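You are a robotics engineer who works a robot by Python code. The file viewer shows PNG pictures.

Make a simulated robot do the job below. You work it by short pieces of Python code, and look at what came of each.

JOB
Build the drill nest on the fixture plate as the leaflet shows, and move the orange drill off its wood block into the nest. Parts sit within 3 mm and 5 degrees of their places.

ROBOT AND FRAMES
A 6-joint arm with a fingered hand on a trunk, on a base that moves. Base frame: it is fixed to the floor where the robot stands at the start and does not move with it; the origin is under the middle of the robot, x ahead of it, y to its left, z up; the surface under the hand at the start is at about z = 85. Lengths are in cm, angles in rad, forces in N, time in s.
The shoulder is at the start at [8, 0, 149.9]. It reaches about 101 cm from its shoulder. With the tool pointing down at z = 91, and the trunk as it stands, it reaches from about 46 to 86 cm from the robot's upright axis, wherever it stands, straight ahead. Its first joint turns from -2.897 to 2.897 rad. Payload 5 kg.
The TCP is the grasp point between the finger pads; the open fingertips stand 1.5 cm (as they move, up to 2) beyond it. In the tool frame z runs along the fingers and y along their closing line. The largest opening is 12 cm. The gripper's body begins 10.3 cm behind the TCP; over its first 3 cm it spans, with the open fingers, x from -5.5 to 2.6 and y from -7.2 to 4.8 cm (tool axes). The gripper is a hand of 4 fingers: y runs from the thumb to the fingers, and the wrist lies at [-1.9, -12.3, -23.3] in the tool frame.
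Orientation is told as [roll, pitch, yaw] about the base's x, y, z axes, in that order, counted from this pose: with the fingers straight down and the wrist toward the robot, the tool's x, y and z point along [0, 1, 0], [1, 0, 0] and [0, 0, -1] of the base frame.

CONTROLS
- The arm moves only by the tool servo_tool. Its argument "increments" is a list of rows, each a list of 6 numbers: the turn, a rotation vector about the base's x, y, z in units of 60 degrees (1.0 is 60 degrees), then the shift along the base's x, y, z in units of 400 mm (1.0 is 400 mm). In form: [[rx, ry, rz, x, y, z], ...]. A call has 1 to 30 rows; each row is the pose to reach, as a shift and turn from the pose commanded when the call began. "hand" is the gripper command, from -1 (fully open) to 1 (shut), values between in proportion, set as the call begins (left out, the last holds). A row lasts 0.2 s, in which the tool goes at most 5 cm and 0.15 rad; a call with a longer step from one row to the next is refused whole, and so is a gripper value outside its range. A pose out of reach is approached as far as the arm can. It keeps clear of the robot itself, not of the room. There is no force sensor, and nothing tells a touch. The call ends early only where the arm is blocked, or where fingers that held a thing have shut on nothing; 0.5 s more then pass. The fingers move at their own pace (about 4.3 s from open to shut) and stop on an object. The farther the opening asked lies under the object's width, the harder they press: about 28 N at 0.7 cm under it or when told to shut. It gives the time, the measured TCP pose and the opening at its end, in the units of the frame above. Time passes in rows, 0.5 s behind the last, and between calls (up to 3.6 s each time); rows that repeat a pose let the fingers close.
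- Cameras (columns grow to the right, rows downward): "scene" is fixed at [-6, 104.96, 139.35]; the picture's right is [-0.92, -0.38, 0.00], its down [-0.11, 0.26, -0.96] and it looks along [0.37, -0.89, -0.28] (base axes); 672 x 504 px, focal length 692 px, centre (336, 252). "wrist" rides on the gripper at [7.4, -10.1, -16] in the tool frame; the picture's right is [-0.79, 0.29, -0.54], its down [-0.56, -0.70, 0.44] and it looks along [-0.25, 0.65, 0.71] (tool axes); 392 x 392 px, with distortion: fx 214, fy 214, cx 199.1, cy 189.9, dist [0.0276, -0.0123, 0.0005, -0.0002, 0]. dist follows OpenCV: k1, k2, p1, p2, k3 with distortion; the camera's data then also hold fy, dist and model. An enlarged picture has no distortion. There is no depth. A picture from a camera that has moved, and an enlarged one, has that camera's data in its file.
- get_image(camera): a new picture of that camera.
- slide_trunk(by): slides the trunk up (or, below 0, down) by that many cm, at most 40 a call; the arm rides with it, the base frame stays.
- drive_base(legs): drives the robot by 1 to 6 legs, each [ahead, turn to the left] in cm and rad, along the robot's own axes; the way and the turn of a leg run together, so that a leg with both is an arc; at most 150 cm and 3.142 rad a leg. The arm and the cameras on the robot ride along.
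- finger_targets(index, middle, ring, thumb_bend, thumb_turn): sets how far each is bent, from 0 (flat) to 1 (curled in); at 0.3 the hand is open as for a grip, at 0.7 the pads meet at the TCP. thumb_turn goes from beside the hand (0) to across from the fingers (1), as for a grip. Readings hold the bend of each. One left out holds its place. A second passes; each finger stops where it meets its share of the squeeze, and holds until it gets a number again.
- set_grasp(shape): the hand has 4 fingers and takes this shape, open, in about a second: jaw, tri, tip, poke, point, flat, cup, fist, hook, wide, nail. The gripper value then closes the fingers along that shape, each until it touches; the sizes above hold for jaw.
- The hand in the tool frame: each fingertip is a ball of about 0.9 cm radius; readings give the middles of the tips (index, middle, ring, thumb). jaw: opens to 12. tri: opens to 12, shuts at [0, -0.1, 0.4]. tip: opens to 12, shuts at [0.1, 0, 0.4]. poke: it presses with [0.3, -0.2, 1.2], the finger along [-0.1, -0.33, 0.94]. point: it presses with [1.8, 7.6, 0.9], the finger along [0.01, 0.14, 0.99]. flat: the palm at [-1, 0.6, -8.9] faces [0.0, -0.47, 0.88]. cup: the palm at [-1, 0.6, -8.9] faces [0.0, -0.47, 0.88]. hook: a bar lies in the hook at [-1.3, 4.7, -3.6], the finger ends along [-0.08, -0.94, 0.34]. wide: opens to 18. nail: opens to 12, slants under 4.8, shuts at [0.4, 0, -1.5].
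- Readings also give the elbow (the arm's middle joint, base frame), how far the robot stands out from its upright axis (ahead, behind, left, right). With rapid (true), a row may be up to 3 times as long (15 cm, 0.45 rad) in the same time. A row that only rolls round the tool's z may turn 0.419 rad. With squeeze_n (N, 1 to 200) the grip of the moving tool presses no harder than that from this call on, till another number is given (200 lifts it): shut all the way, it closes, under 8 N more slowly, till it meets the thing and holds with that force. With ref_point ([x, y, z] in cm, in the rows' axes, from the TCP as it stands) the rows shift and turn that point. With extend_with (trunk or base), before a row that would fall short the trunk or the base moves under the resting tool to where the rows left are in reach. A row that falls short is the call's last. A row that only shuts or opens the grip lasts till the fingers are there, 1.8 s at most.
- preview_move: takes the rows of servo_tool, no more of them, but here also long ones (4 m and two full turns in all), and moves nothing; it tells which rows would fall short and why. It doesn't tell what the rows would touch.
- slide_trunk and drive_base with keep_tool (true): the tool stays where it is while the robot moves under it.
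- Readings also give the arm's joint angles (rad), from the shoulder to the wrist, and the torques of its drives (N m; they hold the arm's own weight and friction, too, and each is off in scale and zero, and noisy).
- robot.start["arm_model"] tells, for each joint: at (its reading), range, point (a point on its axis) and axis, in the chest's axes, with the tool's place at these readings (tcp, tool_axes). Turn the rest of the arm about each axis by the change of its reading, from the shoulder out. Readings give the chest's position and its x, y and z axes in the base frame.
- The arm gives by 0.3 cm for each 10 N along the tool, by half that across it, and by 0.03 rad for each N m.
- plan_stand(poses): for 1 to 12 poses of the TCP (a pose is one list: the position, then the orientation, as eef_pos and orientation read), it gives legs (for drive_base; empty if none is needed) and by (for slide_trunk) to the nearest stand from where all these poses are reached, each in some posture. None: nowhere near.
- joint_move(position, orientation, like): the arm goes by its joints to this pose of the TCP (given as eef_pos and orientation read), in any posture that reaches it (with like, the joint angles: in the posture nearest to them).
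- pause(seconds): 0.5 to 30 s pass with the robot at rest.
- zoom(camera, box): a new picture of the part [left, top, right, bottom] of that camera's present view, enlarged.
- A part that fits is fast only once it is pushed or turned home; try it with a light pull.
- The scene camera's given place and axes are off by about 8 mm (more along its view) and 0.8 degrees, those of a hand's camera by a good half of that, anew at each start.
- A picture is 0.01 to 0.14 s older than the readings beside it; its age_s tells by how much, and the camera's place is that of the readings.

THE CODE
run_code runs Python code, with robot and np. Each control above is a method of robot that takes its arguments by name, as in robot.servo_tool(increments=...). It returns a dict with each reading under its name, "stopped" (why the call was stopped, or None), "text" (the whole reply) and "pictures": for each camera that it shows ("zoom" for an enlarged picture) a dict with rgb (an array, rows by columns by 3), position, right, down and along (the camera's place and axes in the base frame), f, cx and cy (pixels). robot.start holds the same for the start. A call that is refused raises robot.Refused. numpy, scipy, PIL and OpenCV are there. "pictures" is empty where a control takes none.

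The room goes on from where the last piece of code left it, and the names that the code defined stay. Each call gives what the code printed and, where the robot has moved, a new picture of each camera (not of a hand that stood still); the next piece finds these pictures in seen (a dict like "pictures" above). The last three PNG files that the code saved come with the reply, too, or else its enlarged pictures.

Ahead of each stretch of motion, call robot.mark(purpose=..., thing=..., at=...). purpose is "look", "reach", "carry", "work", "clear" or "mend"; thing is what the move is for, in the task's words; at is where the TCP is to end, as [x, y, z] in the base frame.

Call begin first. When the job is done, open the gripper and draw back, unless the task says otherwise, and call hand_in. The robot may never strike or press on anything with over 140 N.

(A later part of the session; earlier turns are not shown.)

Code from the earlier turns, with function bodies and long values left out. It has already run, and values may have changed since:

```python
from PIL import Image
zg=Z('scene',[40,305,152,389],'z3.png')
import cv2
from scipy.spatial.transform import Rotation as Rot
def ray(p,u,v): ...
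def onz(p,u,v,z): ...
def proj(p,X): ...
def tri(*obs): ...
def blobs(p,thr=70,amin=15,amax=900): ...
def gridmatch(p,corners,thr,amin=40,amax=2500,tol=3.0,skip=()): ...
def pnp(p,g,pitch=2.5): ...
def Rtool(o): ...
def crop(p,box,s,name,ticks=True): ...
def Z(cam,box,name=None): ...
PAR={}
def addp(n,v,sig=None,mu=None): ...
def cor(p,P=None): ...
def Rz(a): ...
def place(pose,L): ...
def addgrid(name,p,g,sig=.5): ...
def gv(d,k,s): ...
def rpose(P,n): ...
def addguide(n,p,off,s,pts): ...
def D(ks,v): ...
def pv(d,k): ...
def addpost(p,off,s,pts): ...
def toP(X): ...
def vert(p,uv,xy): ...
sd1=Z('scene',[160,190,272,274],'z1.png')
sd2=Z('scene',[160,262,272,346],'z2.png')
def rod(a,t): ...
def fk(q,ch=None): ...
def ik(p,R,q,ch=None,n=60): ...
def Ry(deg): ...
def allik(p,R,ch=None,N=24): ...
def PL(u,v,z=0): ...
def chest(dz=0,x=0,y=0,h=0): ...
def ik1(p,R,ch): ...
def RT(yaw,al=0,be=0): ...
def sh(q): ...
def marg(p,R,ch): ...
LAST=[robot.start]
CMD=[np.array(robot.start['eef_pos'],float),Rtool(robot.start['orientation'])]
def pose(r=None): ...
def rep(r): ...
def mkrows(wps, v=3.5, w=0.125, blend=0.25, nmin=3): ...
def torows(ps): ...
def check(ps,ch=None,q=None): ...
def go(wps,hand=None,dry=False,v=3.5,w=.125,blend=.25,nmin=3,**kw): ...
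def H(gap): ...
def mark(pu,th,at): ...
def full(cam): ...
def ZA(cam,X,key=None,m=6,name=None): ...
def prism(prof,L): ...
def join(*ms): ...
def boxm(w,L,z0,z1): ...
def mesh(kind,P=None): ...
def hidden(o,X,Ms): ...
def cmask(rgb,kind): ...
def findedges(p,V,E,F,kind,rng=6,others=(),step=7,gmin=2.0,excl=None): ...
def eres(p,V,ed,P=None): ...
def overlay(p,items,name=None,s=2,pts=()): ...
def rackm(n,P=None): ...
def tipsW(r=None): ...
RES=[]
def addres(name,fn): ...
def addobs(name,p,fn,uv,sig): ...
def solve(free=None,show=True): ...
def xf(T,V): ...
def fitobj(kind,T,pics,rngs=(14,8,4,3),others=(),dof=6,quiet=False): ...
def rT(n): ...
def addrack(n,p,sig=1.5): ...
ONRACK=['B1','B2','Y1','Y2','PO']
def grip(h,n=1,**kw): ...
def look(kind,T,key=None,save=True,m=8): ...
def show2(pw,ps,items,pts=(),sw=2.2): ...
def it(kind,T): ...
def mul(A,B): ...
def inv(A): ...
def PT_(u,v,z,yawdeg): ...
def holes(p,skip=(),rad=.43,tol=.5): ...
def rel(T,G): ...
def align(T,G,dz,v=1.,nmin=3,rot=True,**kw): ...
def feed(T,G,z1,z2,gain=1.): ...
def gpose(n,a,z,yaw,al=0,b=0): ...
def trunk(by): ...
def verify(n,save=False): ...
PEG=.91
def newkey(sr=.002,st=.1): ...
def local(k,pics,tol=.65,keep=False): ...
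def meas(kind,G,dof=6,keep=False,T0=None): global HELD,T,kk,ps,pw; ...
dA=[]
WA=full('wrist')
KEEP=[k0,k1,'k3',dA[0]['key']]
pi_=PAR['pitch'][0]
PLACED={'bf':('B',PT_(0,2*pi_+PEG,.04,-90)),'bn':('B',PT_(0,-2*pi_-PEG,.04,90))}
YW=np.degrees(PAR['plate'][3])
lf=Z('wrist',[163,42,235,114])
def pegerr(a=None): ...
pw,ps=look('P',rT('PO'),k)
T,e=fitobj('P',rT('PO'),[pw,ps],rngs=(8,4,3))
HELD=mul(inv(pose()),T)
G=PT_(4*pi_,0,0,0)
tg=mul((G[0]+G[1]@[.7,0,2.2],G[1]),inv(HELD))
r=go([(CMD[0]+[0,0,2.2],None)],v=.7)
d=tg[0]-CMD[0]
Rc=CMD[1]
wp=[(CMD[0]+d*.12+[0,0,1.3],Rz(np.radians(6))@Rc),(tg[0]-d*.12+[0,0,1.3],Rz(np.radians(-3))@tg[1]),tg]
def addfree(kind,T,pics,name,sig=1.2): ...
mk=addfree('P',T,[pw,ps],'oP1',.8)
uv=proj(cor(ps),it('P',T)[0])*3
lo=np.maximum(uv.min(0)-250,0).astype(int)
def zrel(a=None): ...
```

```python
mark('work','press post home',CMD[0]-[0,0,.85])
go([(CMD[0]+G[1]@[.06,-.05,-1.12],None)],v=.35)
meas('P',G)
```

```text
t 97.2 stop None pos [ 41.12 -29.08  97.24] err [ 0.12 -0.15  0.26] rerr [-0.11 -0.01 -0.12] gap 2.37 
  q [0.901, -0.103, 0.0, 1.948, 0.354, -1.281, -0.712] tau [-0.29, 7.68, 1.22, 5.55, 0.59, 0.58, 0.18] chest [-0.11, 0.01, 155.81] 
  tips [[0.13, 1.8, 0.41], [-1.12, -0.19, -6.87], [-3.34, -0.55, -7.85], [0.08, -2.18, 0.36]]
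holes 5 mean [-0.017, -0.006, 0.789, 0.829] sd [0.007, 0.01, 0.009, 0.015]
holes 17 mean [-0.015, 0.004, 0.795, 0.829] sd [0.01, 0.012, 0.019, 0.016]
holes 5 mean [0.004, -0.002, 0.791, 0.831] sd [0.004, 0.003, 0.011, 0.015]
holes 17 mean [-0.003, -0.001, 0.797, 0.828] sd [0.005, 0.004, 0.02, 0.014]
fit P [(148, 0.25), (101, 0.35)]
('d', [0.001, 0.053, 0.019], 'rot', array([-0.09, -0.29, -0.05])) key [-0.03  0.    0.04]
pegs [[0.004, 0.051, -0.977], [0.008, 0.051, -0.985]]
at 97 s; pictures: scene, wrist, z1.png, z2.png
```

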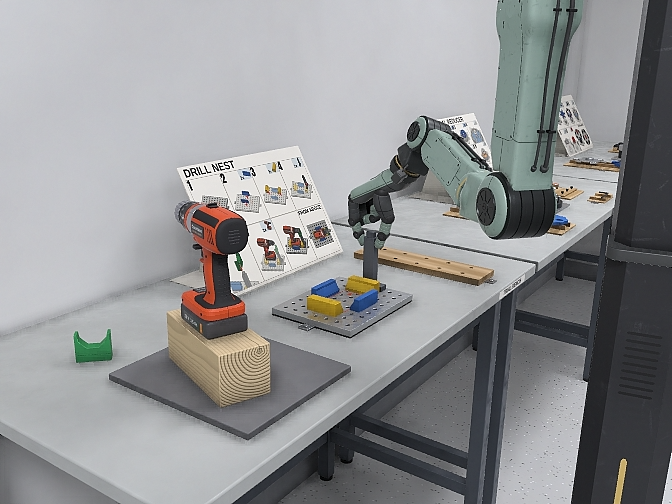

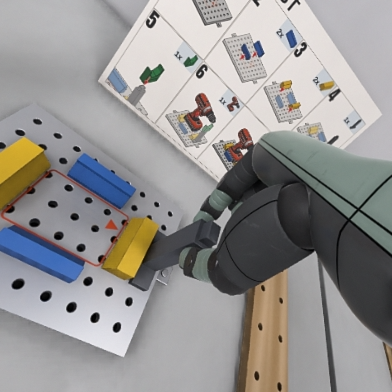

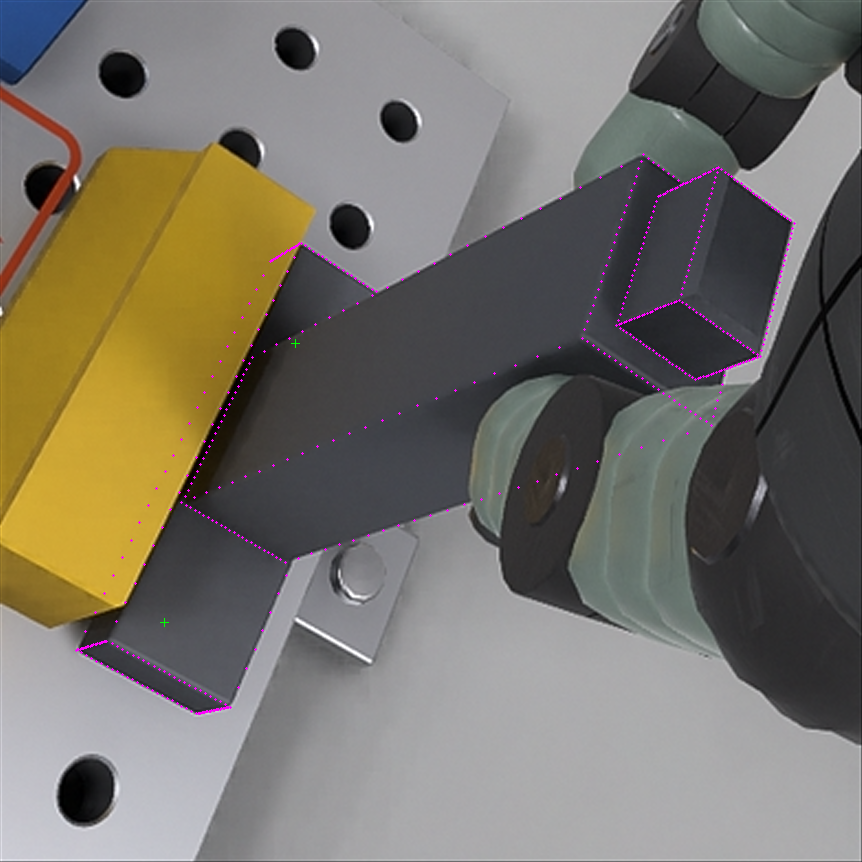

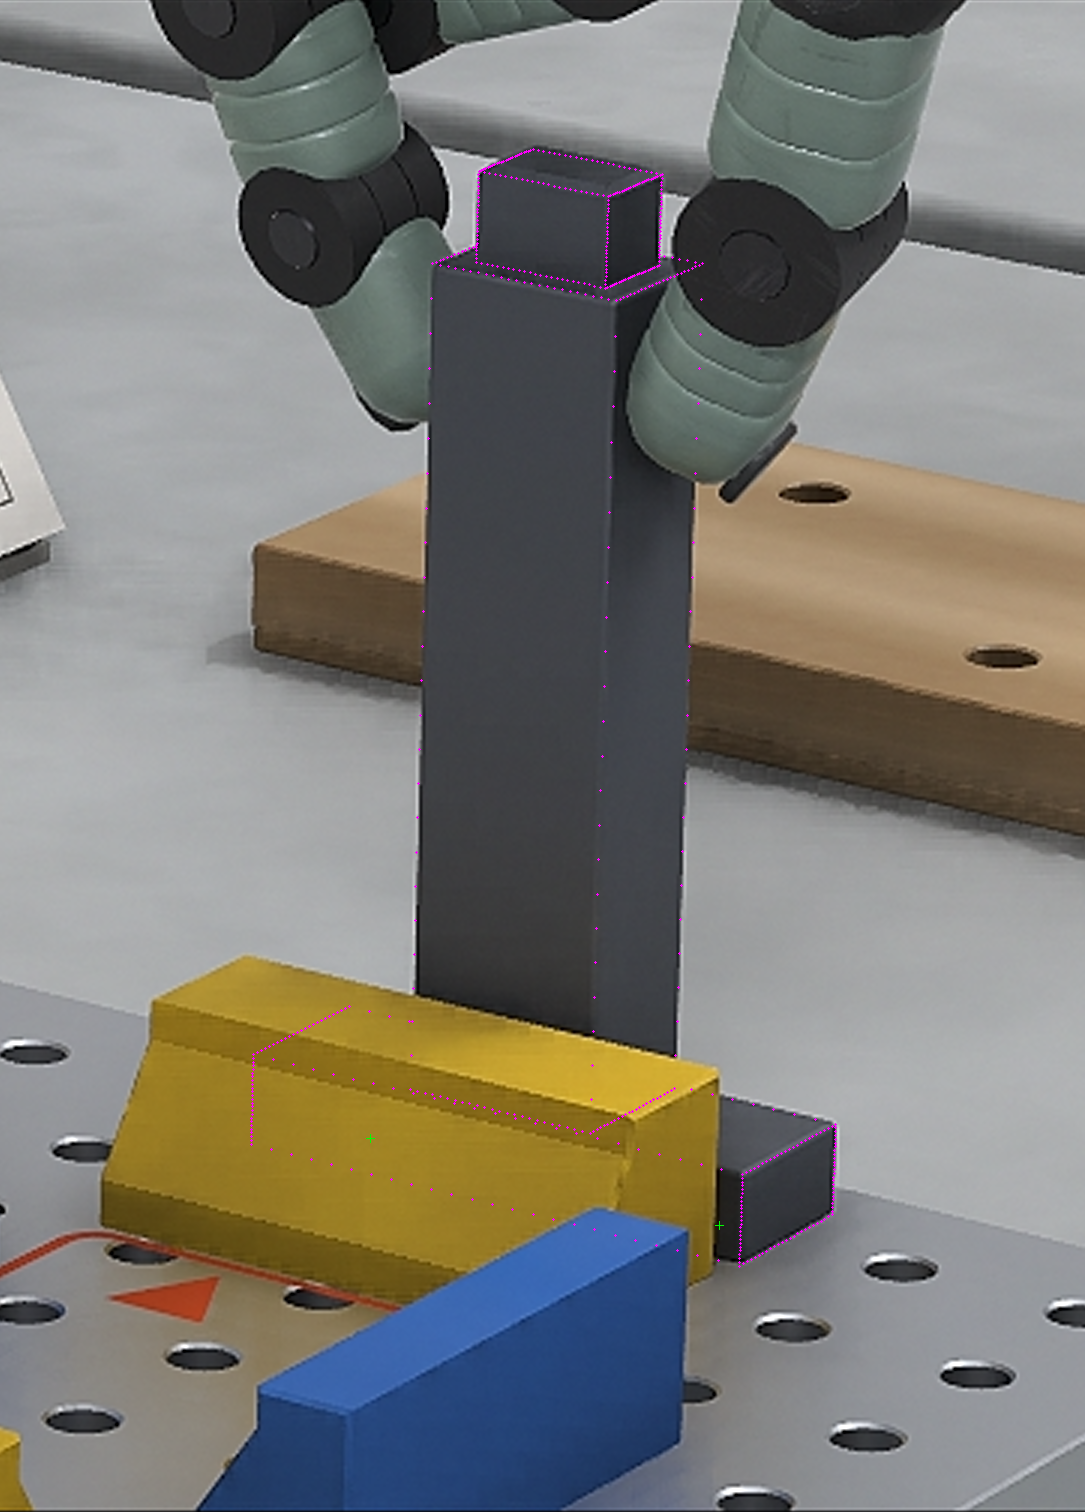

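```python
PLACED['po']=('P',T)
lf6=Z('wrist',[150,70,260,180])
addp('drill',[52,18,94.3,np.radians(-32.6)],[100,100,.001,1])
for n,v in dict(s1=[-3.3,3.5,4],s2=[3.3,3.5,4],s3=[-2,1.8,7],s4=[-2,1.8,13]).items(): addp(n,v)
def dl(P,n,s): return P[n]*[1,s,1]
n0=len(RES)
addobs('d',sd2,lambda P:place(P['drill'],[dl(P,'s1',1),dl(P,'s2',1),dl(P,'s3',1),dl(P,'s1',-1)]),[(246,315),(135,228),(293,184),(509,257)],1)
addobs('d',sd1,lambda P:place(P['drill'],[dl(P,'s4',1)]),[(275,400)],1)
addobs('d',dA[0],lambda P:place(P['drill'],[dl(P,n,-1) for n in('s1','s2','s3','s4')]),np.array([(162,272),(229,457),(257,261),(445,174)])/1.6,1)
addobs('d',dA[2],lambda P:place(P['drill'],[dl(P,n,-1) for n in('s1','s2','s3')]),np.array([(272,103),(396,446),(448,84)])/1.6,1)
addres('d0',lambda P:np.array([(P['s1'][0]+P['s2'][0])*100]))
old=RES[:n0];del RES[:n0];solve(['drill','s1','s2','s3','s4']);DRES=RES[:];RES[:]=old
def dT(): q=PAR['drill'];return (q[:3],Rz(q[3]))
def onpl(p,u,v,ax,val,T_=None):
    T_=T_ or dT();o,d=ray(cor(p),u,v);o=xf(inv(T_),o);d=T_[1].T@d;return o+d*(val-o[ax])/d[ax]
def ortho(p,yv,T_=None,s=40,x0=-11,x1=14,z0=-2,z1=23):
    T_=T_ or dT();X,Zz=np.meshgrid(np.arange(x0,x1,1/s),np.arange(z1,z0,-1/s));uv=proj(cor(p),xf(T_,np.stack([X.ravel(),0*X.ravel()+yv,Zz.ravel()],1))).astype(np.float32)
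    im=cv2.remap(p['rgb'],uv[:,0].reshape(X.shape),uv[:,1].reshape(X.shape),cv2.INTER_CUBIC)
    for x in range(x0,x1):
        for z in range(z0,z1): cv2.circle(im,(int((x-x0)*s),int((z1-z)*s)),3 if x%5==0 and z%5==0 else 1,(0,255,255),-1)
        cv2.putText(im,str(x),(int((x-x0)*s)-6,12),0,.4,(0,255,0))
    for z in range(z0,z1): cv2.putText(im,str(z),(0,int((z1-z)*s)+4),0,.4,(0,255,0))
    return im
Image.fromarray(ortho(dA[0],-3.4)).save('z1.png')
print('bat left bottom',onpl(sd2,140,345,1,3.5),onpl(sd2,270,453,1,3.5),'seam',onpl(sd2,412,333,1,0),onpl(sd2,407,270,1,0))
print('top seam',[onpl(sd1,u,v,1,0) for u,v in[(358,108),(432,170),(320,80),(445,247),(447,321)]])
# rectify the leaflet's view from above
src=np.array([(465,134),(994,604),(689,1026),(169,595)],np.float32)/3;dst=np.array([(-10,7.5),(10,7.5),(10,-7.5),(-10,-7.5)],np.float32)
Hm=cv2.getPerspectiveTransform(src,(dst*[50,-50]+[650,500]).astype(np.float32));im=cv2.warpPerspective(lf['rgb'],Hm,(1300,1000),flags=cv2.INTER_CUBIC)
for x in range(-12,13):
    for y in range(-9,10): cv2.circle(im,(650+50*x,500-50*y),3 if x%5==0 and y%5==0 else 1,(0,255,255),-1)
Image.fromarray(im).save('z2.png');crop(lf6,[0,0,392,392],3,'z3.png');
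```

```text
drill [50.631, 18.305, 94.3, -0.6] +- 
s1 [-3.305, 3.663, 3.903] +- [0.305, 0.168, 0.202]
s2 [3.299, 3.67, 4.015] +- [0.305, 0.15, 0.095]
s3 [-3.08, 1.038, 6.829] +- [0.318, 0.485, 0.053]
s4 [-2.142, 2.07, 12.532] +- [0.315, 0.354, 0.041]
[('d', 12.13), ('d', 10.76), ('d', 5.57), ('d', 12.05), ('d0', 0.6)]
bat left bottom [3.88 3.5  0.39] [-5.04  3.5   0.7 ] seam [-6.09  0.    3.6 ] [-5.9   0.    5.25]
top seam [array([-4.07,  0.  , 20.21]), array([-8.28, -0.  , 19.61]), array([-1.78,  0.  , 20.44]), array([-8.9 ,  0.  , 17.86]), array([-8.9 ,  0.  , 16.04])]
at 97 s; pictures: z1.png, z2.png, z3.png
```

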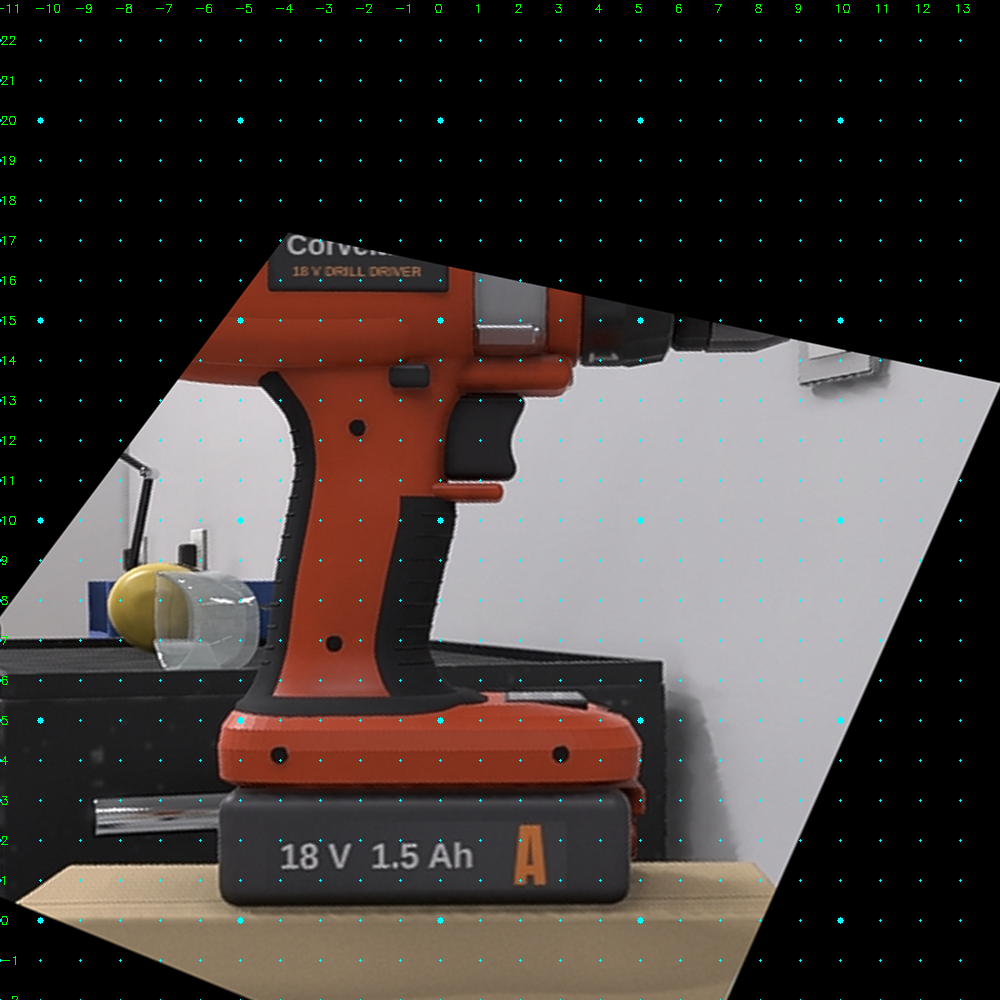

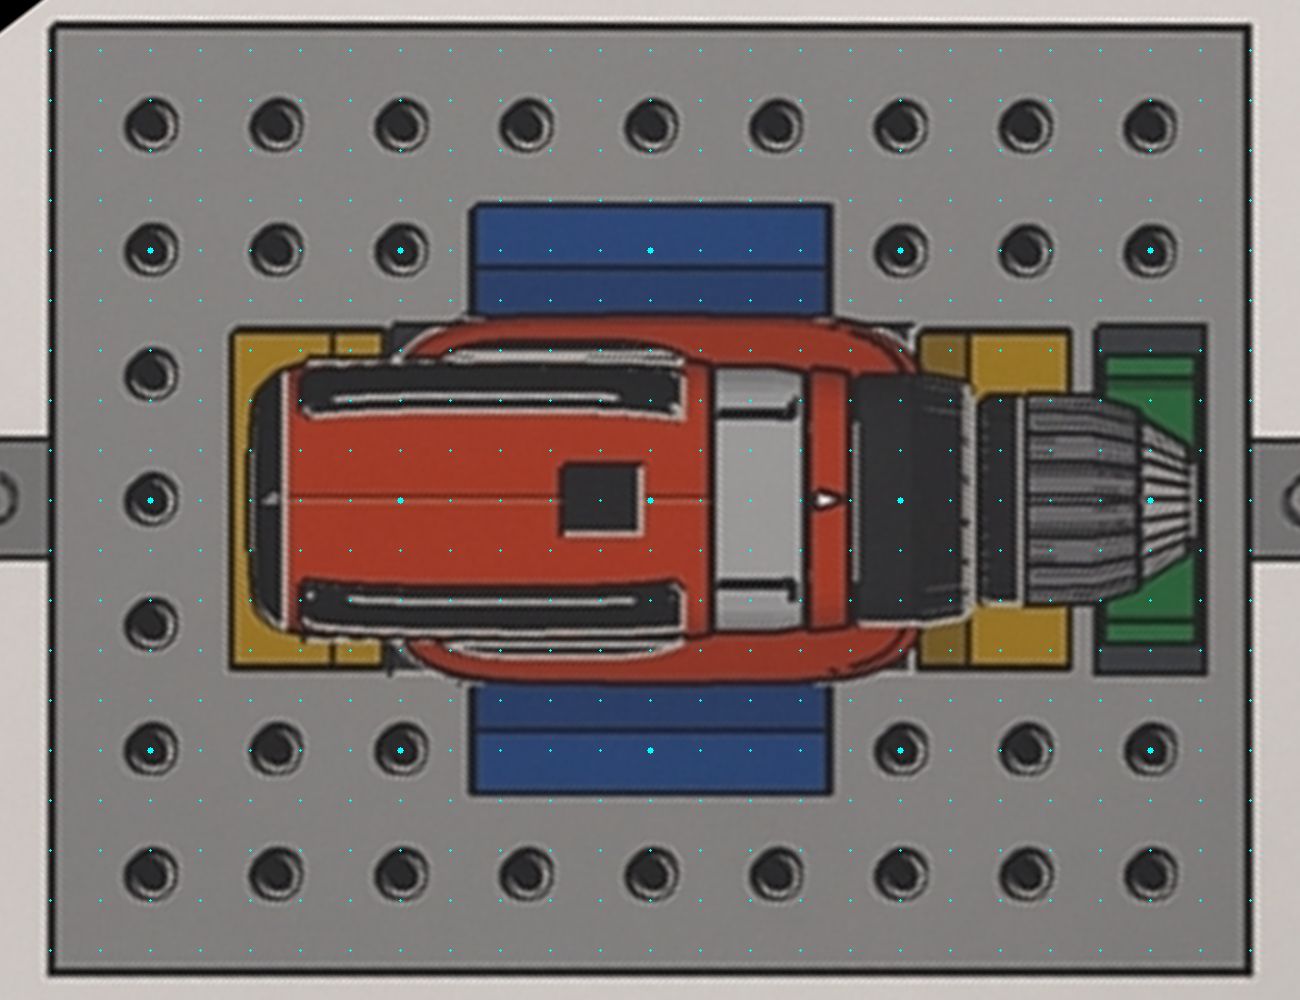

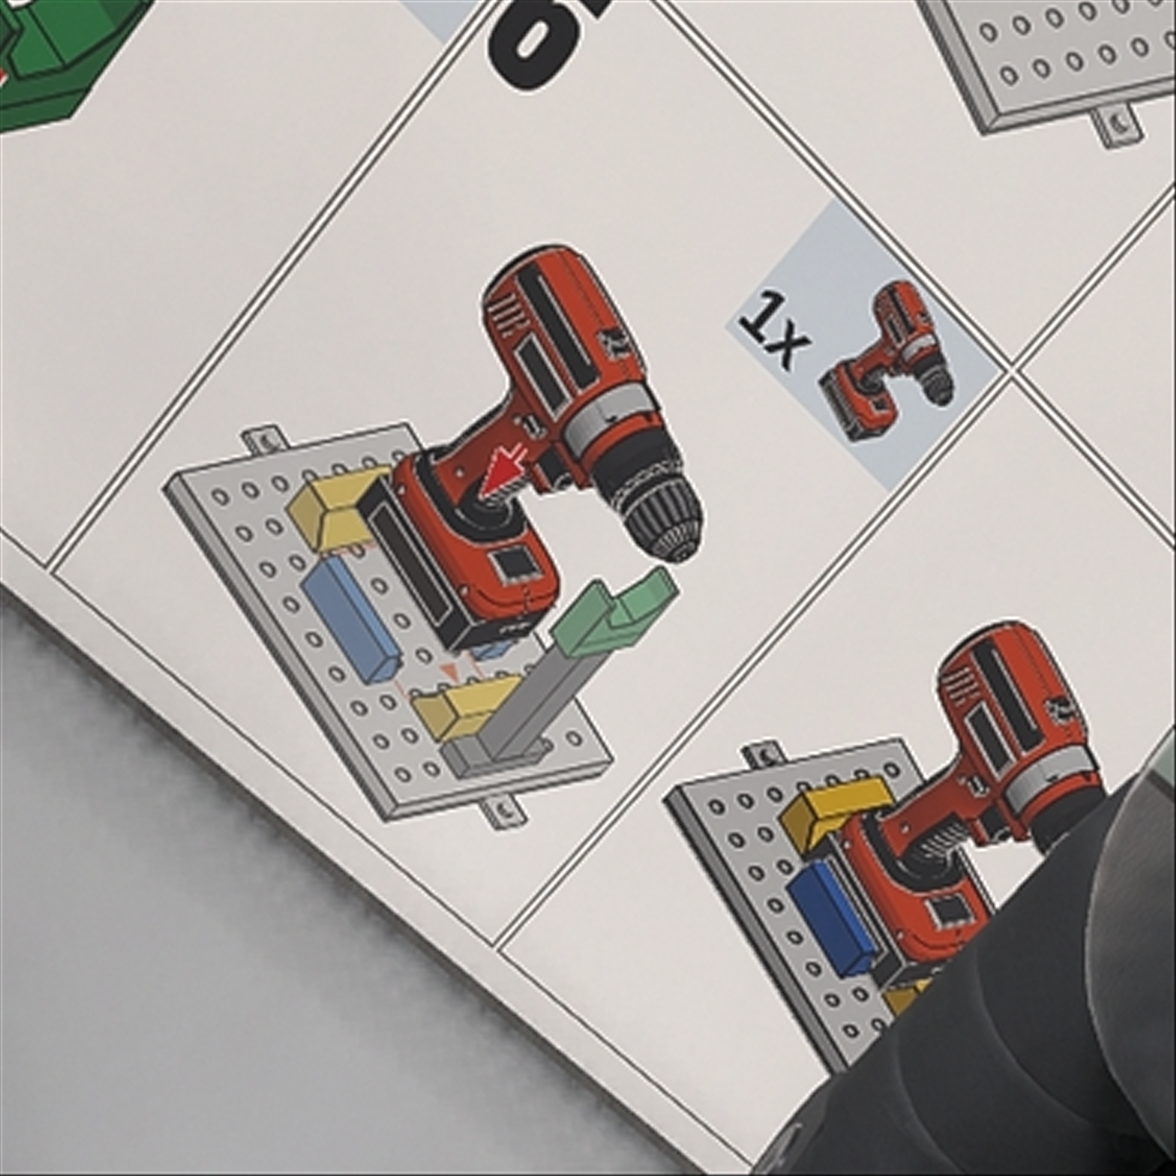

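```python
solve([n for n in PAR if n[0] not in 'ks' and n!='drill']+['scene']+KEEP,show=False);print(PAR['scene'].round(4).tolist(),PAR['wrist'].round(4).tolist(),PAR['plate'].round(3).tolist(),PAR['pitch'].round(4).tolist())
def sub(res,free,n=1,show=True):
    old=RES[:];RES[:]=res
    for i in range(n): solve(free,show=show and i==n-1)
    RES[:]=old
sub(DRES,['drill','s1','s2','s3','s4'],8)
Image.fromarray(ortho(dA[0],-3.5)).save('z1.png')
print('bat left bottom',onpl(sd2,140,345,1,3.5),onpl(sd2,270,453,1,3.5),'seam',onpl(sd2,412,333,1,0),onpl(sd2,407,270,1,0))
print('top seam',[onpl(sd1,u,v,1,0) for u,v in[(358,108),(432,170),(320,80),(445,247),(447,321)]])
ZT=PAR['plate'][2]-1.49
addp('dG',[5.78,1.9,4.9,2.45,2.25,4.0,1.0,2.7]);addp('green',[73,20.7,ZT,np.radians(34.8-180)],[100,100,.02,1])
n0=len(RES)
gp={0:(146,862),1:(82,224),2:(149,222),3:(189,366),4:(397,518),5:(692,499),7:(881,172),8:(942,169),9:(999,801),11:(120,110),12:(185,106),13:(230,254),14:(432,401),15:(719,381),17:(906,61),18:(970,57),19:(1027,680)}
addobs('G',zg,lambda P:place(P['green'],mesh('G',P)[0][list(gp)]*[1,-1,1]),np.array(list(gp.values()))/4+[180,130],.7)
GRES=RES[n0:];del RES[n0:]
GRES=[('G',lambda P:((proj(cor(zg,P),place(P['green'],mesh('G',P)[0][list(gp)]))-(np.array(list(gp.values()))/4+[180,130]))/.7).ravel())]
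sub(GRES,['green','dG'],5)
def gT(): q=PAR['green'];return (q[:3],Rz(q[3]))
overlay(zg,[it('G',gT())],'z2.png')
print('floor thing',onz(cor(WA),3,104,0),toP(onz(cor(WA),3,104,0)))
crop(WA,[0,0,260,130],4,'z3.png');
for uv in [(0,0),(100,0),(200,0),(0,100),(100,50)]: print(uv,onz(cor(WA),*uv,0))
```

```text
[-0.0175, 0.0047, -0.0175, -0.112, 0.5592, -0.3397] [-0.0017, -0.001, 0.0019, 0.0725, -0.2986, -0.1517] [42.981, -19.234, 86.488, -1.782] [2.5022]
drill [50.18, 18.647, 94.3, -0.575] +- 
s1 [-3.499, 3.687, 4.162] +- [0.019, 0.022, 0.017]
s2 [3.499, 3.734, 4.185] +- [0.019, 0.054, 0.02]
s3 [-2.291, 1.748, 6.87] +- [0.031, 0.035, 0.019]
s4 [-1.675, 1.735, 12.474] +- [0.047, 0.038, 0.024]
[('d', 0.31), ('d', 0.22), ('d', 0.28), ('d', 0.3), ('d0', 0.0)]
bat left bottom [4.17 3.5  0.55] [-4.2  3.5  0.6] seam [-5.3   0.    3.49] [-5.12  0.    5.14]
top seam [array([-3.38,  0.  , 20.17]), array([-7.38,  0.  , 19.5 ]), array([-1.22,  0.  , 20.43]), array([-7.97,  0.  , 17.74]), array([-7.97,  0.  , 15.91])]
green [73.167, 20.939, 84.998, -2.538] +- [0.035, 0.038, 0.02, 0.004]
dG [5.79, 1.978, 4.928, 2.456, 2.268, 3.787, 0.99, 2.524] +- 
[('G', 0.45)]
floor thing [ 7.81 37.1   0.  ] [-47.73 -46.18 -86.49]
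(0, 0) [-17.85  80.79   0.  ]
(100, 0) [  3.59 141.1    0.  ]
(200, 0) [ 62.66 309.88   0.  ]
(0, 100) [ 6.34 37.92  0.  ]
(100, 50) [ 19.95 104.48   0.  ]
at 97 s; pictures: z1.png, z2.png, z3.png
```

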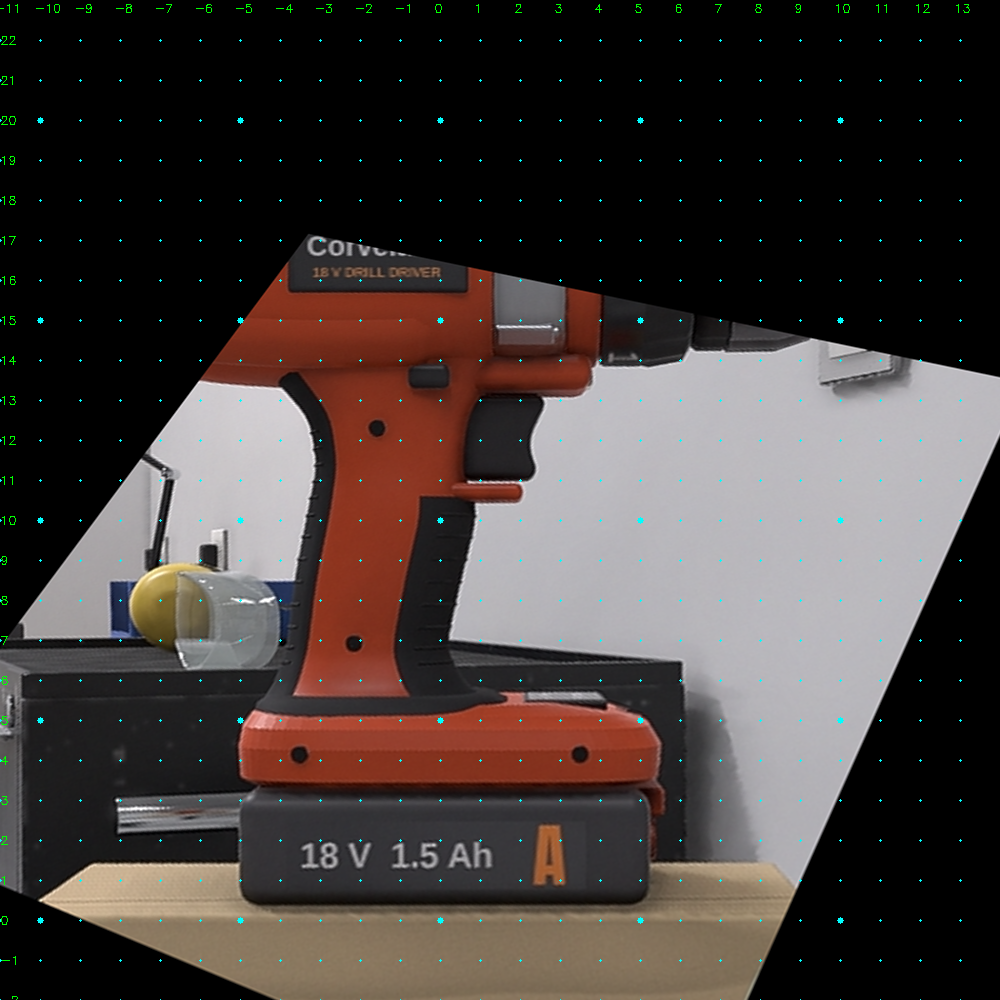

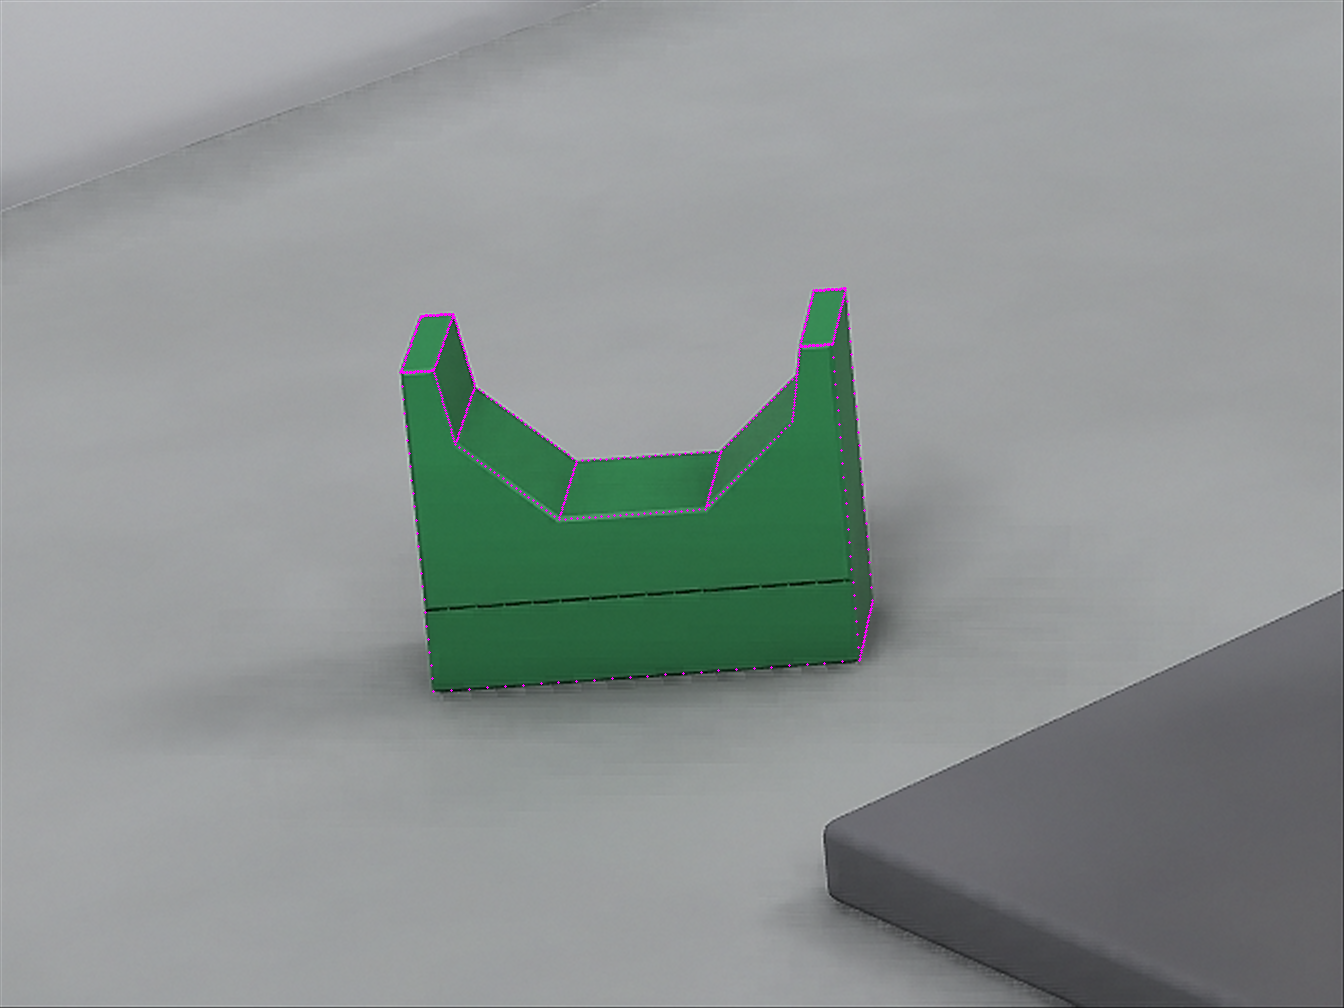

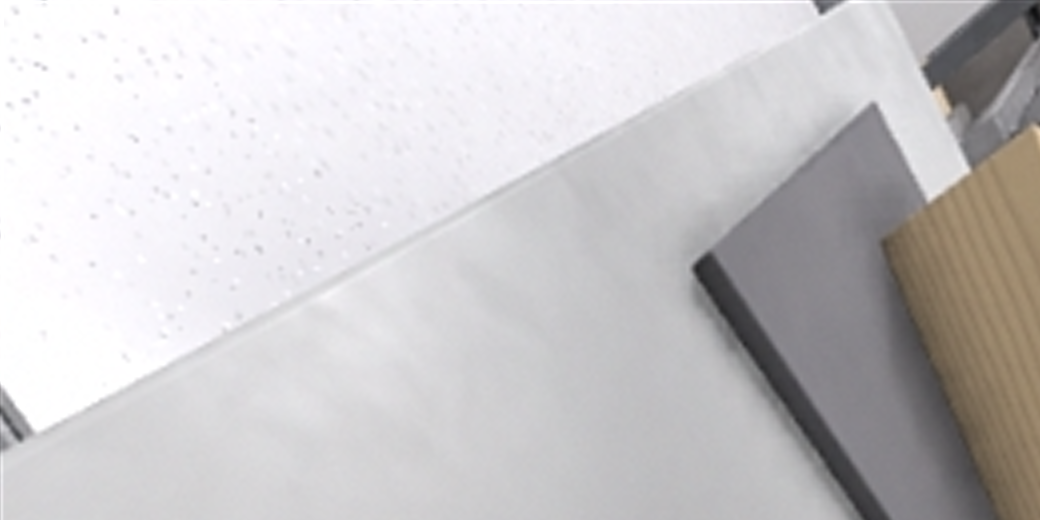

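```python
for z in (5,15,25): print(z,onz(cor(WA),0,97,z),onz(cor(WA),8,109,z))
def seg(a,b,r,n=12): return np.c_[np.linspace(a,b,n),np.full(n,r)]
def armS(q,ch):
    x,R,pts,axs=fk(q,ch);t=lambda v:x+R@np.array(v,float)
    return dict(up=seg(pts[1],pts[3],7.5),el=seg(pts[3]-axs[3]*3,pts[3]+axs[3]*3,6.5,3),fa=seg(pts[4]-(pts[5]-pts[4])*.3,pts[5],5.3),wr=seg(pts[5],t([-1.5,-3,-12]),4.8),hand=seg(t([-1.5,-3,-10]),t([-1.5,2,-8]),4.5,4),cam=seg(t([7.6,-10.5,-16.5]),t([0,-7,-16]),2.6,5))
def drillS(T_): 
    f=lambda v:xf(T_,v)
    return np.vstack([seg(f([-5.3,0,17]),f([3,0,17]),3.5),seg(f([3,0,17]),f([9,0,16.7]),2.5),seg(f([-1,0,14]),f([-1.5,0,4]),2.5),seg(f([-3,0,2]),f([3,0,2]),4.3),seg(f([-6,0,-4]),f([6,0,-4]),6)])
def clr(q,ch,O):
    o={}
    for n,S in armS(q,ch).items(): o[n]=round(float((np.linalg.norm(S[:,None,:3]-O[None,:,:3],axis=2)-S[:,None,3]-O[None,:,3]).min()),1)
    return o
OD=drillS(dT())
gy=np.degrees(PAR['green'][3])+90
gp_=xf(gT(),[0,0,2.1]);print(gy,gp_)
for (x,y,h) in [(0,0,0),(0,0,60),(0,25,90),(0,35,90),(0,45,90),(0,55,90)]:
    for dz in (6,0,-6,-12):
        for al,be in ((0,0),(0,-12),(0,12)):
            ch=chest(dz,x,y,np.radians(h));q=ik1(gp_,RT(gy,al,be),ch)
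            if q is not None and q[3]>.3: print((x,y,h,dz,al,be),sh(q),clr(q,ch,OD))
```

```text
5 [ 6.59 35.97  5.  ] [10.62 33.4   5.  ]
15 [ 8.38 29.75 15.  ] [12.   27.44 15.  ]
25 [10.17 23.53 25.  ] [13.38 21.48 25.  ]
-55.396920280766466 [73.17 20.94 87.1 ]
(0, 0, 0, 0, 0, 12) [-0.41, 0.86, 0.4, -0.46, -1.21, 1.53] {'up': 7.5, 'el': 8.0, 'fa': -2.3, 'wr': 8.0, 'hand': 8.1, 'cam': 13.0}
(0, 0, 0, -6, 0, 0) [-0.49, 0.74, 0.77, -0.65, -1.45, 1.51] {'up': 3.1, 'el': 4.1, 'fa': -8.0, 'wr': 8.0, 'hand': 7.5, 'cam': 13.4}
(0, 0, 0, -6, 0, -12) [-0.56, 0.75, 0.65, -0.87, -1.43, 1.67] {'up': 2.9, 'el': 3.8, 'fa': -6.6, 'wr': 7.4, 'hand': 7.0, 'cam': 12.9}
(0, 0, 0, -6, 0, 12) [-0.41, 0.76, 0.79, -0.43, -1.47, 1.4] {'up': 3.3, 'el': 3.6, 'fa': -7.2, 'wr': 8.0, 'hand': 8.1, 'cam': 13.0}
(0, 0, 0, -12, 0, 0) [-0.49, 0.72, 0.98, -0.64, -1.61, 1.4] {'up': 2.8, 'el': 3.8, 'fa': -5.4, 'wr': 8.0, 'hand': 7.5, 'cam': 13.4}
(0, 0, 0, -12, 0, -12) [-0.56, 0.71, 0.91, -0.85, -1.57, 1.5] {'up': 3.1, 'el': 4.1, 'fa': -3.4, 'wr': 7.4, 'hand': 7.0, 'cam': 12.9}
(0, 0, 0, -12, 0, 12) [-0.41, 0.75, 0.99, -0.43, -1.64, 1.32] {'up': 2.4, 'el': 2.7, 'fa': -6.8, 'wr': 8.0, 'hand': 8.1, 'cam': 13.0}
(0, 0, 60, -6, 0, 0) [0.69, 0.78, 0.7, -0.64, -1.35, 1.43] {'up': 3.3, 'el': 4.3, 'fa': -6.8, 'wr': 8.0, 'hand': 7.5, 'cam': 13.4}
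(0, 0, 60, -6, 0, -12) [0.62, 0.77, 0.62, -0.87, -1.32, 1.6] {'up': 3.8, 'el': 4.2, 'fa': -4.4, 'wr': 7.4, 'hand': 7.0, 'cam': 12.9}
(0, 0, 60, -6, 0, 12) [0.76, 0.83, 0.66, -0.42, -1.36, 1.32] {'up': 3.1, 'el': 4.0, 'fa': -5.9, 'wr': 8.0, 'hand': 8.1, 'cam': 13.0}
(0, 0, 60, -12, 0, 0) [0.69, 0.75, 0.93, -0.63, -1.51, 1.31] {'up': 2.7, 'el': 3.7, 'fa': -5.3, 'wr': 8.0, 'hand': 7.5, 'cam': 13.4}
(0, 0, 60, -12, 0, -12) [0.62, 0.72, 0.9, -0.84, -1.47, 1.42] {'up': 4.0, 'el': 4.4, 'fa': -2.3, 'wr': 7.4, 'hand': 7.0, 'cam': 12.9}
(0, 0, 60, -12, 0, 12) [0.76, 0.8, 0.89, -0.41, -1.55, 1.23] {'up': 1.4, 'el': 2.2, 'fa': -7.3, 'wr': 8.0, 'hand': 8.1, 'cam': 13.0}
(0, 25, 90, -6, 0, 0) [1.62, 0.77, 0.7, -0.56, -1.12, 1.08] {'up': 7.8, 'el': 7.5, 'fa': 0.6, 'wr': 8.0, 'hand': 7.5, 'cam': 13.4}
(0, 25, 90, -6, 0, -12) [1.56, 0.68, 0.79, -0.8, -1.06, 1.23] {'up': 10.1, 'el': 9.6, 'fa': 3.4, 'wr': 7.4, 'hand': 7.0, 'cam': 12.9}
(0, 25, 90, -6, 0, 12) [1.68, 0.96, 0.38, -0.37, -1.08, 0.99] {'up': 7.0, 'el': 7.1, 'fa': 0.1, 'wr': 8.0, 'hand': 8.1, 'cam': 13.0}
(0, 25, 90, -12, 0, 0) [1.62, 0.75, 0.93, -0.52, -1.29, 0.97] {'up': 7.4, 'el': 7.0, 'fa': 1.0, 'wr': 8.0, 'hand': 7.5, 'cam': 13.4}
(0, 25, 90, -12, 0, -12) [1.56, 0.65, 1.02, -0.73, -1.21, 1.08] {'up': 10.8, 'el': 10.3, 'fa': 4.5, 'wr': 7.4, 'hand': 7.0, 'cam': 12.9}
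(0, 25, 90, -12, 0, 12) [1.68, 0.88, 0.74, -0.34, -1.33, 0.89] {'up': 3.9, 'el': 3.9, 'fa': -2.2, 'wr': 8.0, 'hand': 8.1, 'cam': 13.0}
(0, 35, 90, -6, 0, 0) [1.77, 0.85, 0.56, -0.53, -0.98, 0.97] {'up': 10.8, 'el': 10.3, 'fa': 3.4, 'wr': 8.0, 'hand': 7.5, 'cam': 13.4}
(0, 35, 90, -6, 0, -12) [1.72, 0.71, 0.73, -0.76, -0.93, 1.12] {'up': 13.2, 'el': 12.6, 'fa': 5.9, 'wr': 7.4, 'hand': 7.0, 'cam': 12.9}
(0, 35, 90, -12, 0, 0) [1.77, 0.79, 0.84, -0.47, -1.18, 0.85] {'up': 10.1, 'el': 9.6, 'fa': 3.4, 'wr': 8.0, 'hand': 7.5, 'cam': 13.4}
(0, 35, 90, -12, 0, -12) [1.72, 0.68, 0.97, -0.67, -1.09, 0.96] {'up': 13.8, 'el': 13.2, 'fa': 6.5, 'wr': 7.4, 'hand': 7.0, 'cam': 12.9}
(0, 35, 90, -12, 0, 12) [1.82, 0.98, 0.52, -0.3, -1.18, 0.78] {'up': 7.1, 'el': 6.8, 'fa': 1.0, 'wr': 8.0, 'hand': 8.1, 'cam': 13.0}
(0, 45, 90, -6, 0, -12) [1.87, 0.85, 0.46, -0.77, -0.73, 1.1] {'up': 16.3, 'el': 15.6, 'fa': 7.7, 'wr': 7.4, 'hand': 7.0, 'cam': 12.9}
(0, 45, 90, -12, 0, 0) [1.91, 0.93, 0.56, -0.43, -0.99, 0.77] {'up': 13.2, 'el': 12.5, 'fa': 5.5, 'wr': 8.0, 'hand': 7.5, 'cam': 13.4}
(0, 45, 90, -12, 0, -12) [1.87, 0.76, 0.81, -0.62, -0.94, 0.87] {'up': 16.6, 'el': 15.9, 'fa': 8.2, 'wr': 7.4, 'hand': 7.0, 'cam': 12.9}
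at 97 s; pictures: none, as the robot has not moved
```

```python
print(LAST[0]['stands out'],LAST[0]['robot x, y, heading'],LAST[0]['trunk travel left (down, up)'])
h=np.radians(88)
for s in (36,42):
    for dz in (-8,-12):
        for al in (0,-6,-12):
            ch=chest(dz,s*np.cos(h),s*np.sin(h),h);q=ik1(gp_,RT(gy,al),ch)
            if q is not None: print((s,dz,al),sh(q),clr(q,ch,OD))
gd=xf(dT(),[-.2,0,15.8]);dy=np.degrees(PAR['drill'][3])+90
for s in (20,10,0,-10,-20):
    ch=chest(6,s*np.cos(h),s*np.sin(h),h)
    print(s,'green',[sh(ik1(PL(10,0,z),RT(YW,-6),ch)) for z in (13.7,17)])
    for al,be in ((0,0),(-15,0),(0,-10),(-15,-10)):
        print('    drill',al,be,[sh(ik1(gd+[0,0,z],RT(dy,al,be),ch)) for z in (0,3,7)],[sh(ik1(PL(0,0,z),RT(YW+90,al,be),ch)) for z in (15.4,24)])
```

```text
[46.4, 29.6, 33.8, 34.4] [-0.03, 0.06, -0.0] [-83.8, 0.2]
(36, -8, 0) [1.76, 0.75, 0.8, -0.48, -1.1, 0.87] {'up': 10.6, 'el': 10.0, 'fa': 3.6, 'wr': 8.0, 'hand': 7.5, 'cam': 13.4}
(36, -8, -6) [1.73, 0.84, 0.64, -0.57, -1.11, 0.9] {'up': 10.1, 'el': 9.3, 'fa': 4.9, 'wr': 9.2, 'hand': 8.5, 'cam': 14.8}
(36, -8, -12) [1.7, 1.0, 0.31, -0.68, -1.05, 1.0] {'up': 10.9, 'el': 10.0, 'fa': 6.8, 'wr': 10.3, 'hand': 9.4, 'cam': 16.1}
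(36, -12, 0) [1.76, 0.74, 0.94, -0.45, -1.21, 0.81] {'up': 10.6, 'el': 10.0, 'fa': 3.8, 'wr': 8.0, 'hand': 7.5, 'cam': 13.4}
(36, -12, -6) [1.73, 0.81, 0.81, -0.53, -1.23, 0.82] {'up': 9.7, 'el': 8.9, 'fa': 5.0, 'wr': 9.2, 'hand': 8.5, 'cam': 14.8}
(36, -12, -12) [1.7, 0.9, 0.63, -0.62, -1.23, 0.85] {'up': 9.3, 'el': 8.2, 'fa': 6.1, 'wr': 10.3, 'hand': 9.4, 'cam': 16.1}
(42, -8, 0) [1.85, 0.82, 0.67, -0.45, -1.0, 0.81] {'up': 12.5, 'el': 11.9, 'fa': 5.0, 'wr': 8.0, 'hand': 7.5, 'cam': 13.4}
(42, -8, -6) [1.82, 0.92, 0.47, -0.56, -0.99, 0.87] {'up': 12.5, 'el': 11.7, 'fa': 6.6, 'wr': 9.2, 'hand': 8.5, 'cam': 14.8}
(42, -12, 0) [1.85, 0.8, 0.83, -0.42, -1.13, 0.74] {'up': 12.3, 'el': 11.7, 'fa': 5.1, 'wr': 8.0, 'hand': 7.5, 'cam': 13.4}
(42, -12, -6) [1.82, 0.87, 0.7, -0.51, -1.14, 0.77] {'up': 11.8, 'el': 10.9, 'fa': 6.5, 'wr': 9.2, 'hand': 8.5, 'cam': 14.8}
(42, -12, -12) [1.79, 0.97, 0.48, -0.61, -1.12, 0.82] {'up': 11.7, 'el': 10.6, 'fa': 7.8, 'wr': 10.3, 'hand': 9.4, 'cam': 16.1}
20 green [[2.35, 0.67, 0.94, -0.6, -1.32, 1.0], [2.35, 0.66, 1.04, -0.58, -1.41, 0.95]]
    drill 0 0 [[1.98, 0.35, 1.77, 0.69, -1.93, -1.12], [1.98, 0.38, 1.81, 0.71, -1.99, -1.07], None] [[2.54, 0.45, 1.36, 0.46, -1.35, -0.79], [2.54, 0.51, 1.53, 0.44, -1.55, -0.69]]
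    drill -15 0 [[1.96, 0.21, 1.96, 0.61, -1.77, -1.25], [1.96, 0.25, 2.01, 0.62, -1.84, -1.2], [1.96, 0.31, 2.06, 0.64, -1.93, -1.13]] [[2.46, 0.34, 1.52, 0.25, -1.22, -0.81], [2.46, 0.41, 1.68, 0.24, -1.44, -0.75]]
    drill 0 -10 [[2.06, 0.32, 1.74, 0.87, -1.86, -1.17], [2.06, 0.35, 1.79, 0.89, -1.91, -1.1], [2.06, 0.4, 1.85, 0.92, -1.97, -1.02]] [[2.59, 0.38, 1.4, 0.62, -1.23, -0.89], [2.59, 0.42, 1.59, 0.59, -1.42, -0.76]]
    drill -15 -10 [[2.05, 0.19, 1.91, 0.81, -1.72, -1.33], [2.05, 0.23, 1.97, 0.82, -1.78, -1.27], [2.05, 0.28, 2.02, 0.84, -1.85, -1.18]] [[2.52, 0.28, 1.55, 0.45, -1.09, -0.94], [2.52, 0.33, 1.73, 0.41, -1.3, -0.84]]
10 green [[2.22, 0.46, 1.29, -0.61, -1.52, 1.02], [2.22, 0.47, 1.37, -0.61, -1.59, 0.97]]
    drill 0 0 [[1.77, 0.28, 1.87, 0.63, -1.85, -0.96], [1.77, 0.32, 1.92, 0.65, -1.91, -0.91], [1.77, 0.38, 1.97, 0.67, -2.0, -0.84]] [[2.42, 0.25, 1.66, 0.39, -1.4, -0.64], [2.42, 0.33, 1.82, 0.39, -1.61, -0.55]]
    drill -15 0 [[1.72, 0.16, 2.04, 0.5, -1.69, -1.08], [1.72, 0.2, 2.09, 0.51, -1.76, -1.03], [1.72, 0.26, 2.14, 0.52, -1.87, -0.98]] [[2.31, 0.17, 1.77, 0.16, -1.26, -0.65], [2.31, 0.25, 1.93, 0.15, -1.5, -0.61]]
    drill 0 -10 [[1.85, 0.23, 1.86, 0.8, -1.76, -1.02], [1.85, 0.27, 1.92, 0.82, -1.81, -0.96], [1.85, 0.32, 1.97, 0.84, -1.89, -0.87]] [[2.48, 0.17, 1.7, 0.54, -1.24, -0.74], [2.48, 0.23, 1.88, 0.51, -1.45, -0.61]]
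    drill -15 -10 [[1.82, 0.11, 2.02, 0.71, -1.6, -1.17], [1.82, 0.15, 2.07, 0.71, -1.67, -1.11], [1.82, 0.21, 2.13, 0.72, -1.76, -1.03]] [[2.38, 0.09, 1.8, 0.33, -1.1, -0.77], [2.38, 0.16, 1.98, 0.3, -1.33, -0.69]]
0 green [[2.06, 0.32, 1.51, -0.65, -1.68, 1.1], [2.06, 0.34, 1.58, -0.65, -1.75, 1.05]]
    drill 0 0 [[1.55, 0.26, 1.9, 0.55, -1.75, -0.8], [1.55, 0.3, 1.95, 0.56, -1.82, -0.75], [1.55, 0.36, 2.0, 0.57, -1.92, -0.69]] [[2.26, 0.09, 1.88, 0.3, -1.39, -0.48], [2.26, 0.17, 2.04, 0.3, -1.63, -0.4]]
    drill -15 0 [[1.47, 0.15, 2.05, 0.37, -1.6, -0.89], [1.47, 0.19, 2.1, 0.37, -1.68, -0.86], [1.47, 0.26, 2.15, 0.38, -1.79, -0.82]] [[2.12, 0.03, 1.94, 0.03, -1.28, -0.46], [2.12, 0.11, 2.11, 0.02, -1.54, -0.45]]
    drill 0 -10 [[1.63, 0.19, 1.92, 0.71, -1.63, -0.86], [1.63, 0.23, 1.97, 0.71, -1.7, -0.81], [1.63, 0.28, 2.03, 0.72, -1.78, -0.73]] [[2.31, -0.0, 1.91, 0.43, -1.2, -0.57], [2.31, 0.07, 2.09, 0.4, -1.44, -0.46]]
    drill -15 -10 [[1.56, 0.09, 2.05, 0.56, -1.48, -0.99], [1.56, 0.12, 2.11, 0.56, -1.55, -0.94], [1.56, 0.18, 2.17, 0.56, -1.66, -0.88]] [[2.17, -0.07, 1.97, 0.16, -1.07, -0.56], [2.17, 0.01, 2.16, 0.15, -1.33, -0.51]]
-10 green [[1.87, 0.23, 1.65, -0.68, -1.82, 1.22], [1.87, 0.25, 1.72, -0.69, -1.89, 1.16]]
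    drill 0 0 [[1.33, 0.29, 1.86, 0.44, -1.66, -0.64], [1.33, 0.33, 1.9, 0.45, -1.73, -0.61], [1.33, 0.38, 1.95, 0.46, -1.82, -0.56]] [[2.03, -0.04, 2.03, 0.18, -1.36, -0.27], [2.03, 0.05, 2.2, 0.17, -1.62, -0.22]]
    drill -15 0 [[1.23, 0.2, 1.98, 0.23, -1.53, -0.71], [1.23, 0.24, 2.03, 0.23, -1.61, -0.69], [1.23, 0.3, 2.08, 0.23, -1.72, -0.67]] [[1.86, -0.07, 2.05, -0.14, -1.3, -0.21], [1.86, 0.02, 2.23, -0.14, -1.57, -0.25]]
    drill 0 -10 [[1.4, 0.21, 1.9, 0.59, -1.51, -0.71], [1.4, 0.24, 1.95, 0.59, -1.58, -0.66], [1.4, 0.29, 2.01, 0.59, -1.67, -0.6]] [[2.07, -0.15, 2.06, 0.26, -1.13, -0.34], [2.07, -0.07, 2.25, 0.24, -1.39, -0.27]]
    drill -15 -10 [[1.31, 0.12, 2.02, 0.4, -1.37, -0.8], [1.31, 0.15, 2.07, 0.39, -1.45, -0.77], [1.31, 0.21, 2.13, 0.39, -1.56, -0.72]] [[1.9, -0.18, 2.08, -0.08, -1.05, -0.26], [1.9, -0.1, 2.28, -0.07, -1.33, -0.28]]
-20 green [[1.65, 0.18, 1.71, -0.69, -1.96, 1.38], None]
    drill 0 0 [[1.13, 0.37, 1.75, 0.34, -1.55, -0.5], [1.13, 0.4, 1.79, 0.34, -1.63, -0.47], [1.13, 0.45, 1.84, 0.35, -1.72, -0.44]] [[1.75, -0.12, 2.11, 0.0, -1.34, -0.0], [1.75, -0.02, 2.28, 0.0, -1.62, -0.0]]
    drill -15 0 [[1.02, 0.29, 1.85, 0.1, -1.46, -0.55], [1.02, 0.33, 1.89, 0.1, -1.54, -0.54], [1.03, 0.38, 1.94, 0.1, -1.64, -0.53]] [[1.56, -0.11, 2.08, -0.33, -1.37, 0.07], [1.56, -0.01, 2.26, -0.32, -1.63, -0.02]]
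    drill 0 -10 [[1.18, 0.27, 1.81, 0.46, -1.39, -0.56], [1.18, 0.3, 1.86, 0.46, -1.47, -0.52], [1.18, 0.35, 1.92, 0.45, -1.56, -0.48]] [[1.75, -0.23, 2.13, 0.0, -1.08, -0.0], [1.75, -0.15, 2.33, 0.0, -1.36, -0.0]]
    drill -15 -10 [[1.08, 0.2, 1.9, 0.24, -1.28, -0.62], [1.08, 0.23, 1.96, 0.23, -1.37, -0.6], [1.08, 0.29, 2.01, 0.23, -1.48, -0.58]] [[1.55, -0.22, 2.12, -0.36, -1.12, 0.1], [1.55, -0.14, 2.31, -0.32, -1.38, 0.01]]
at 97 s; pictures: none, as the robot has not moved
```

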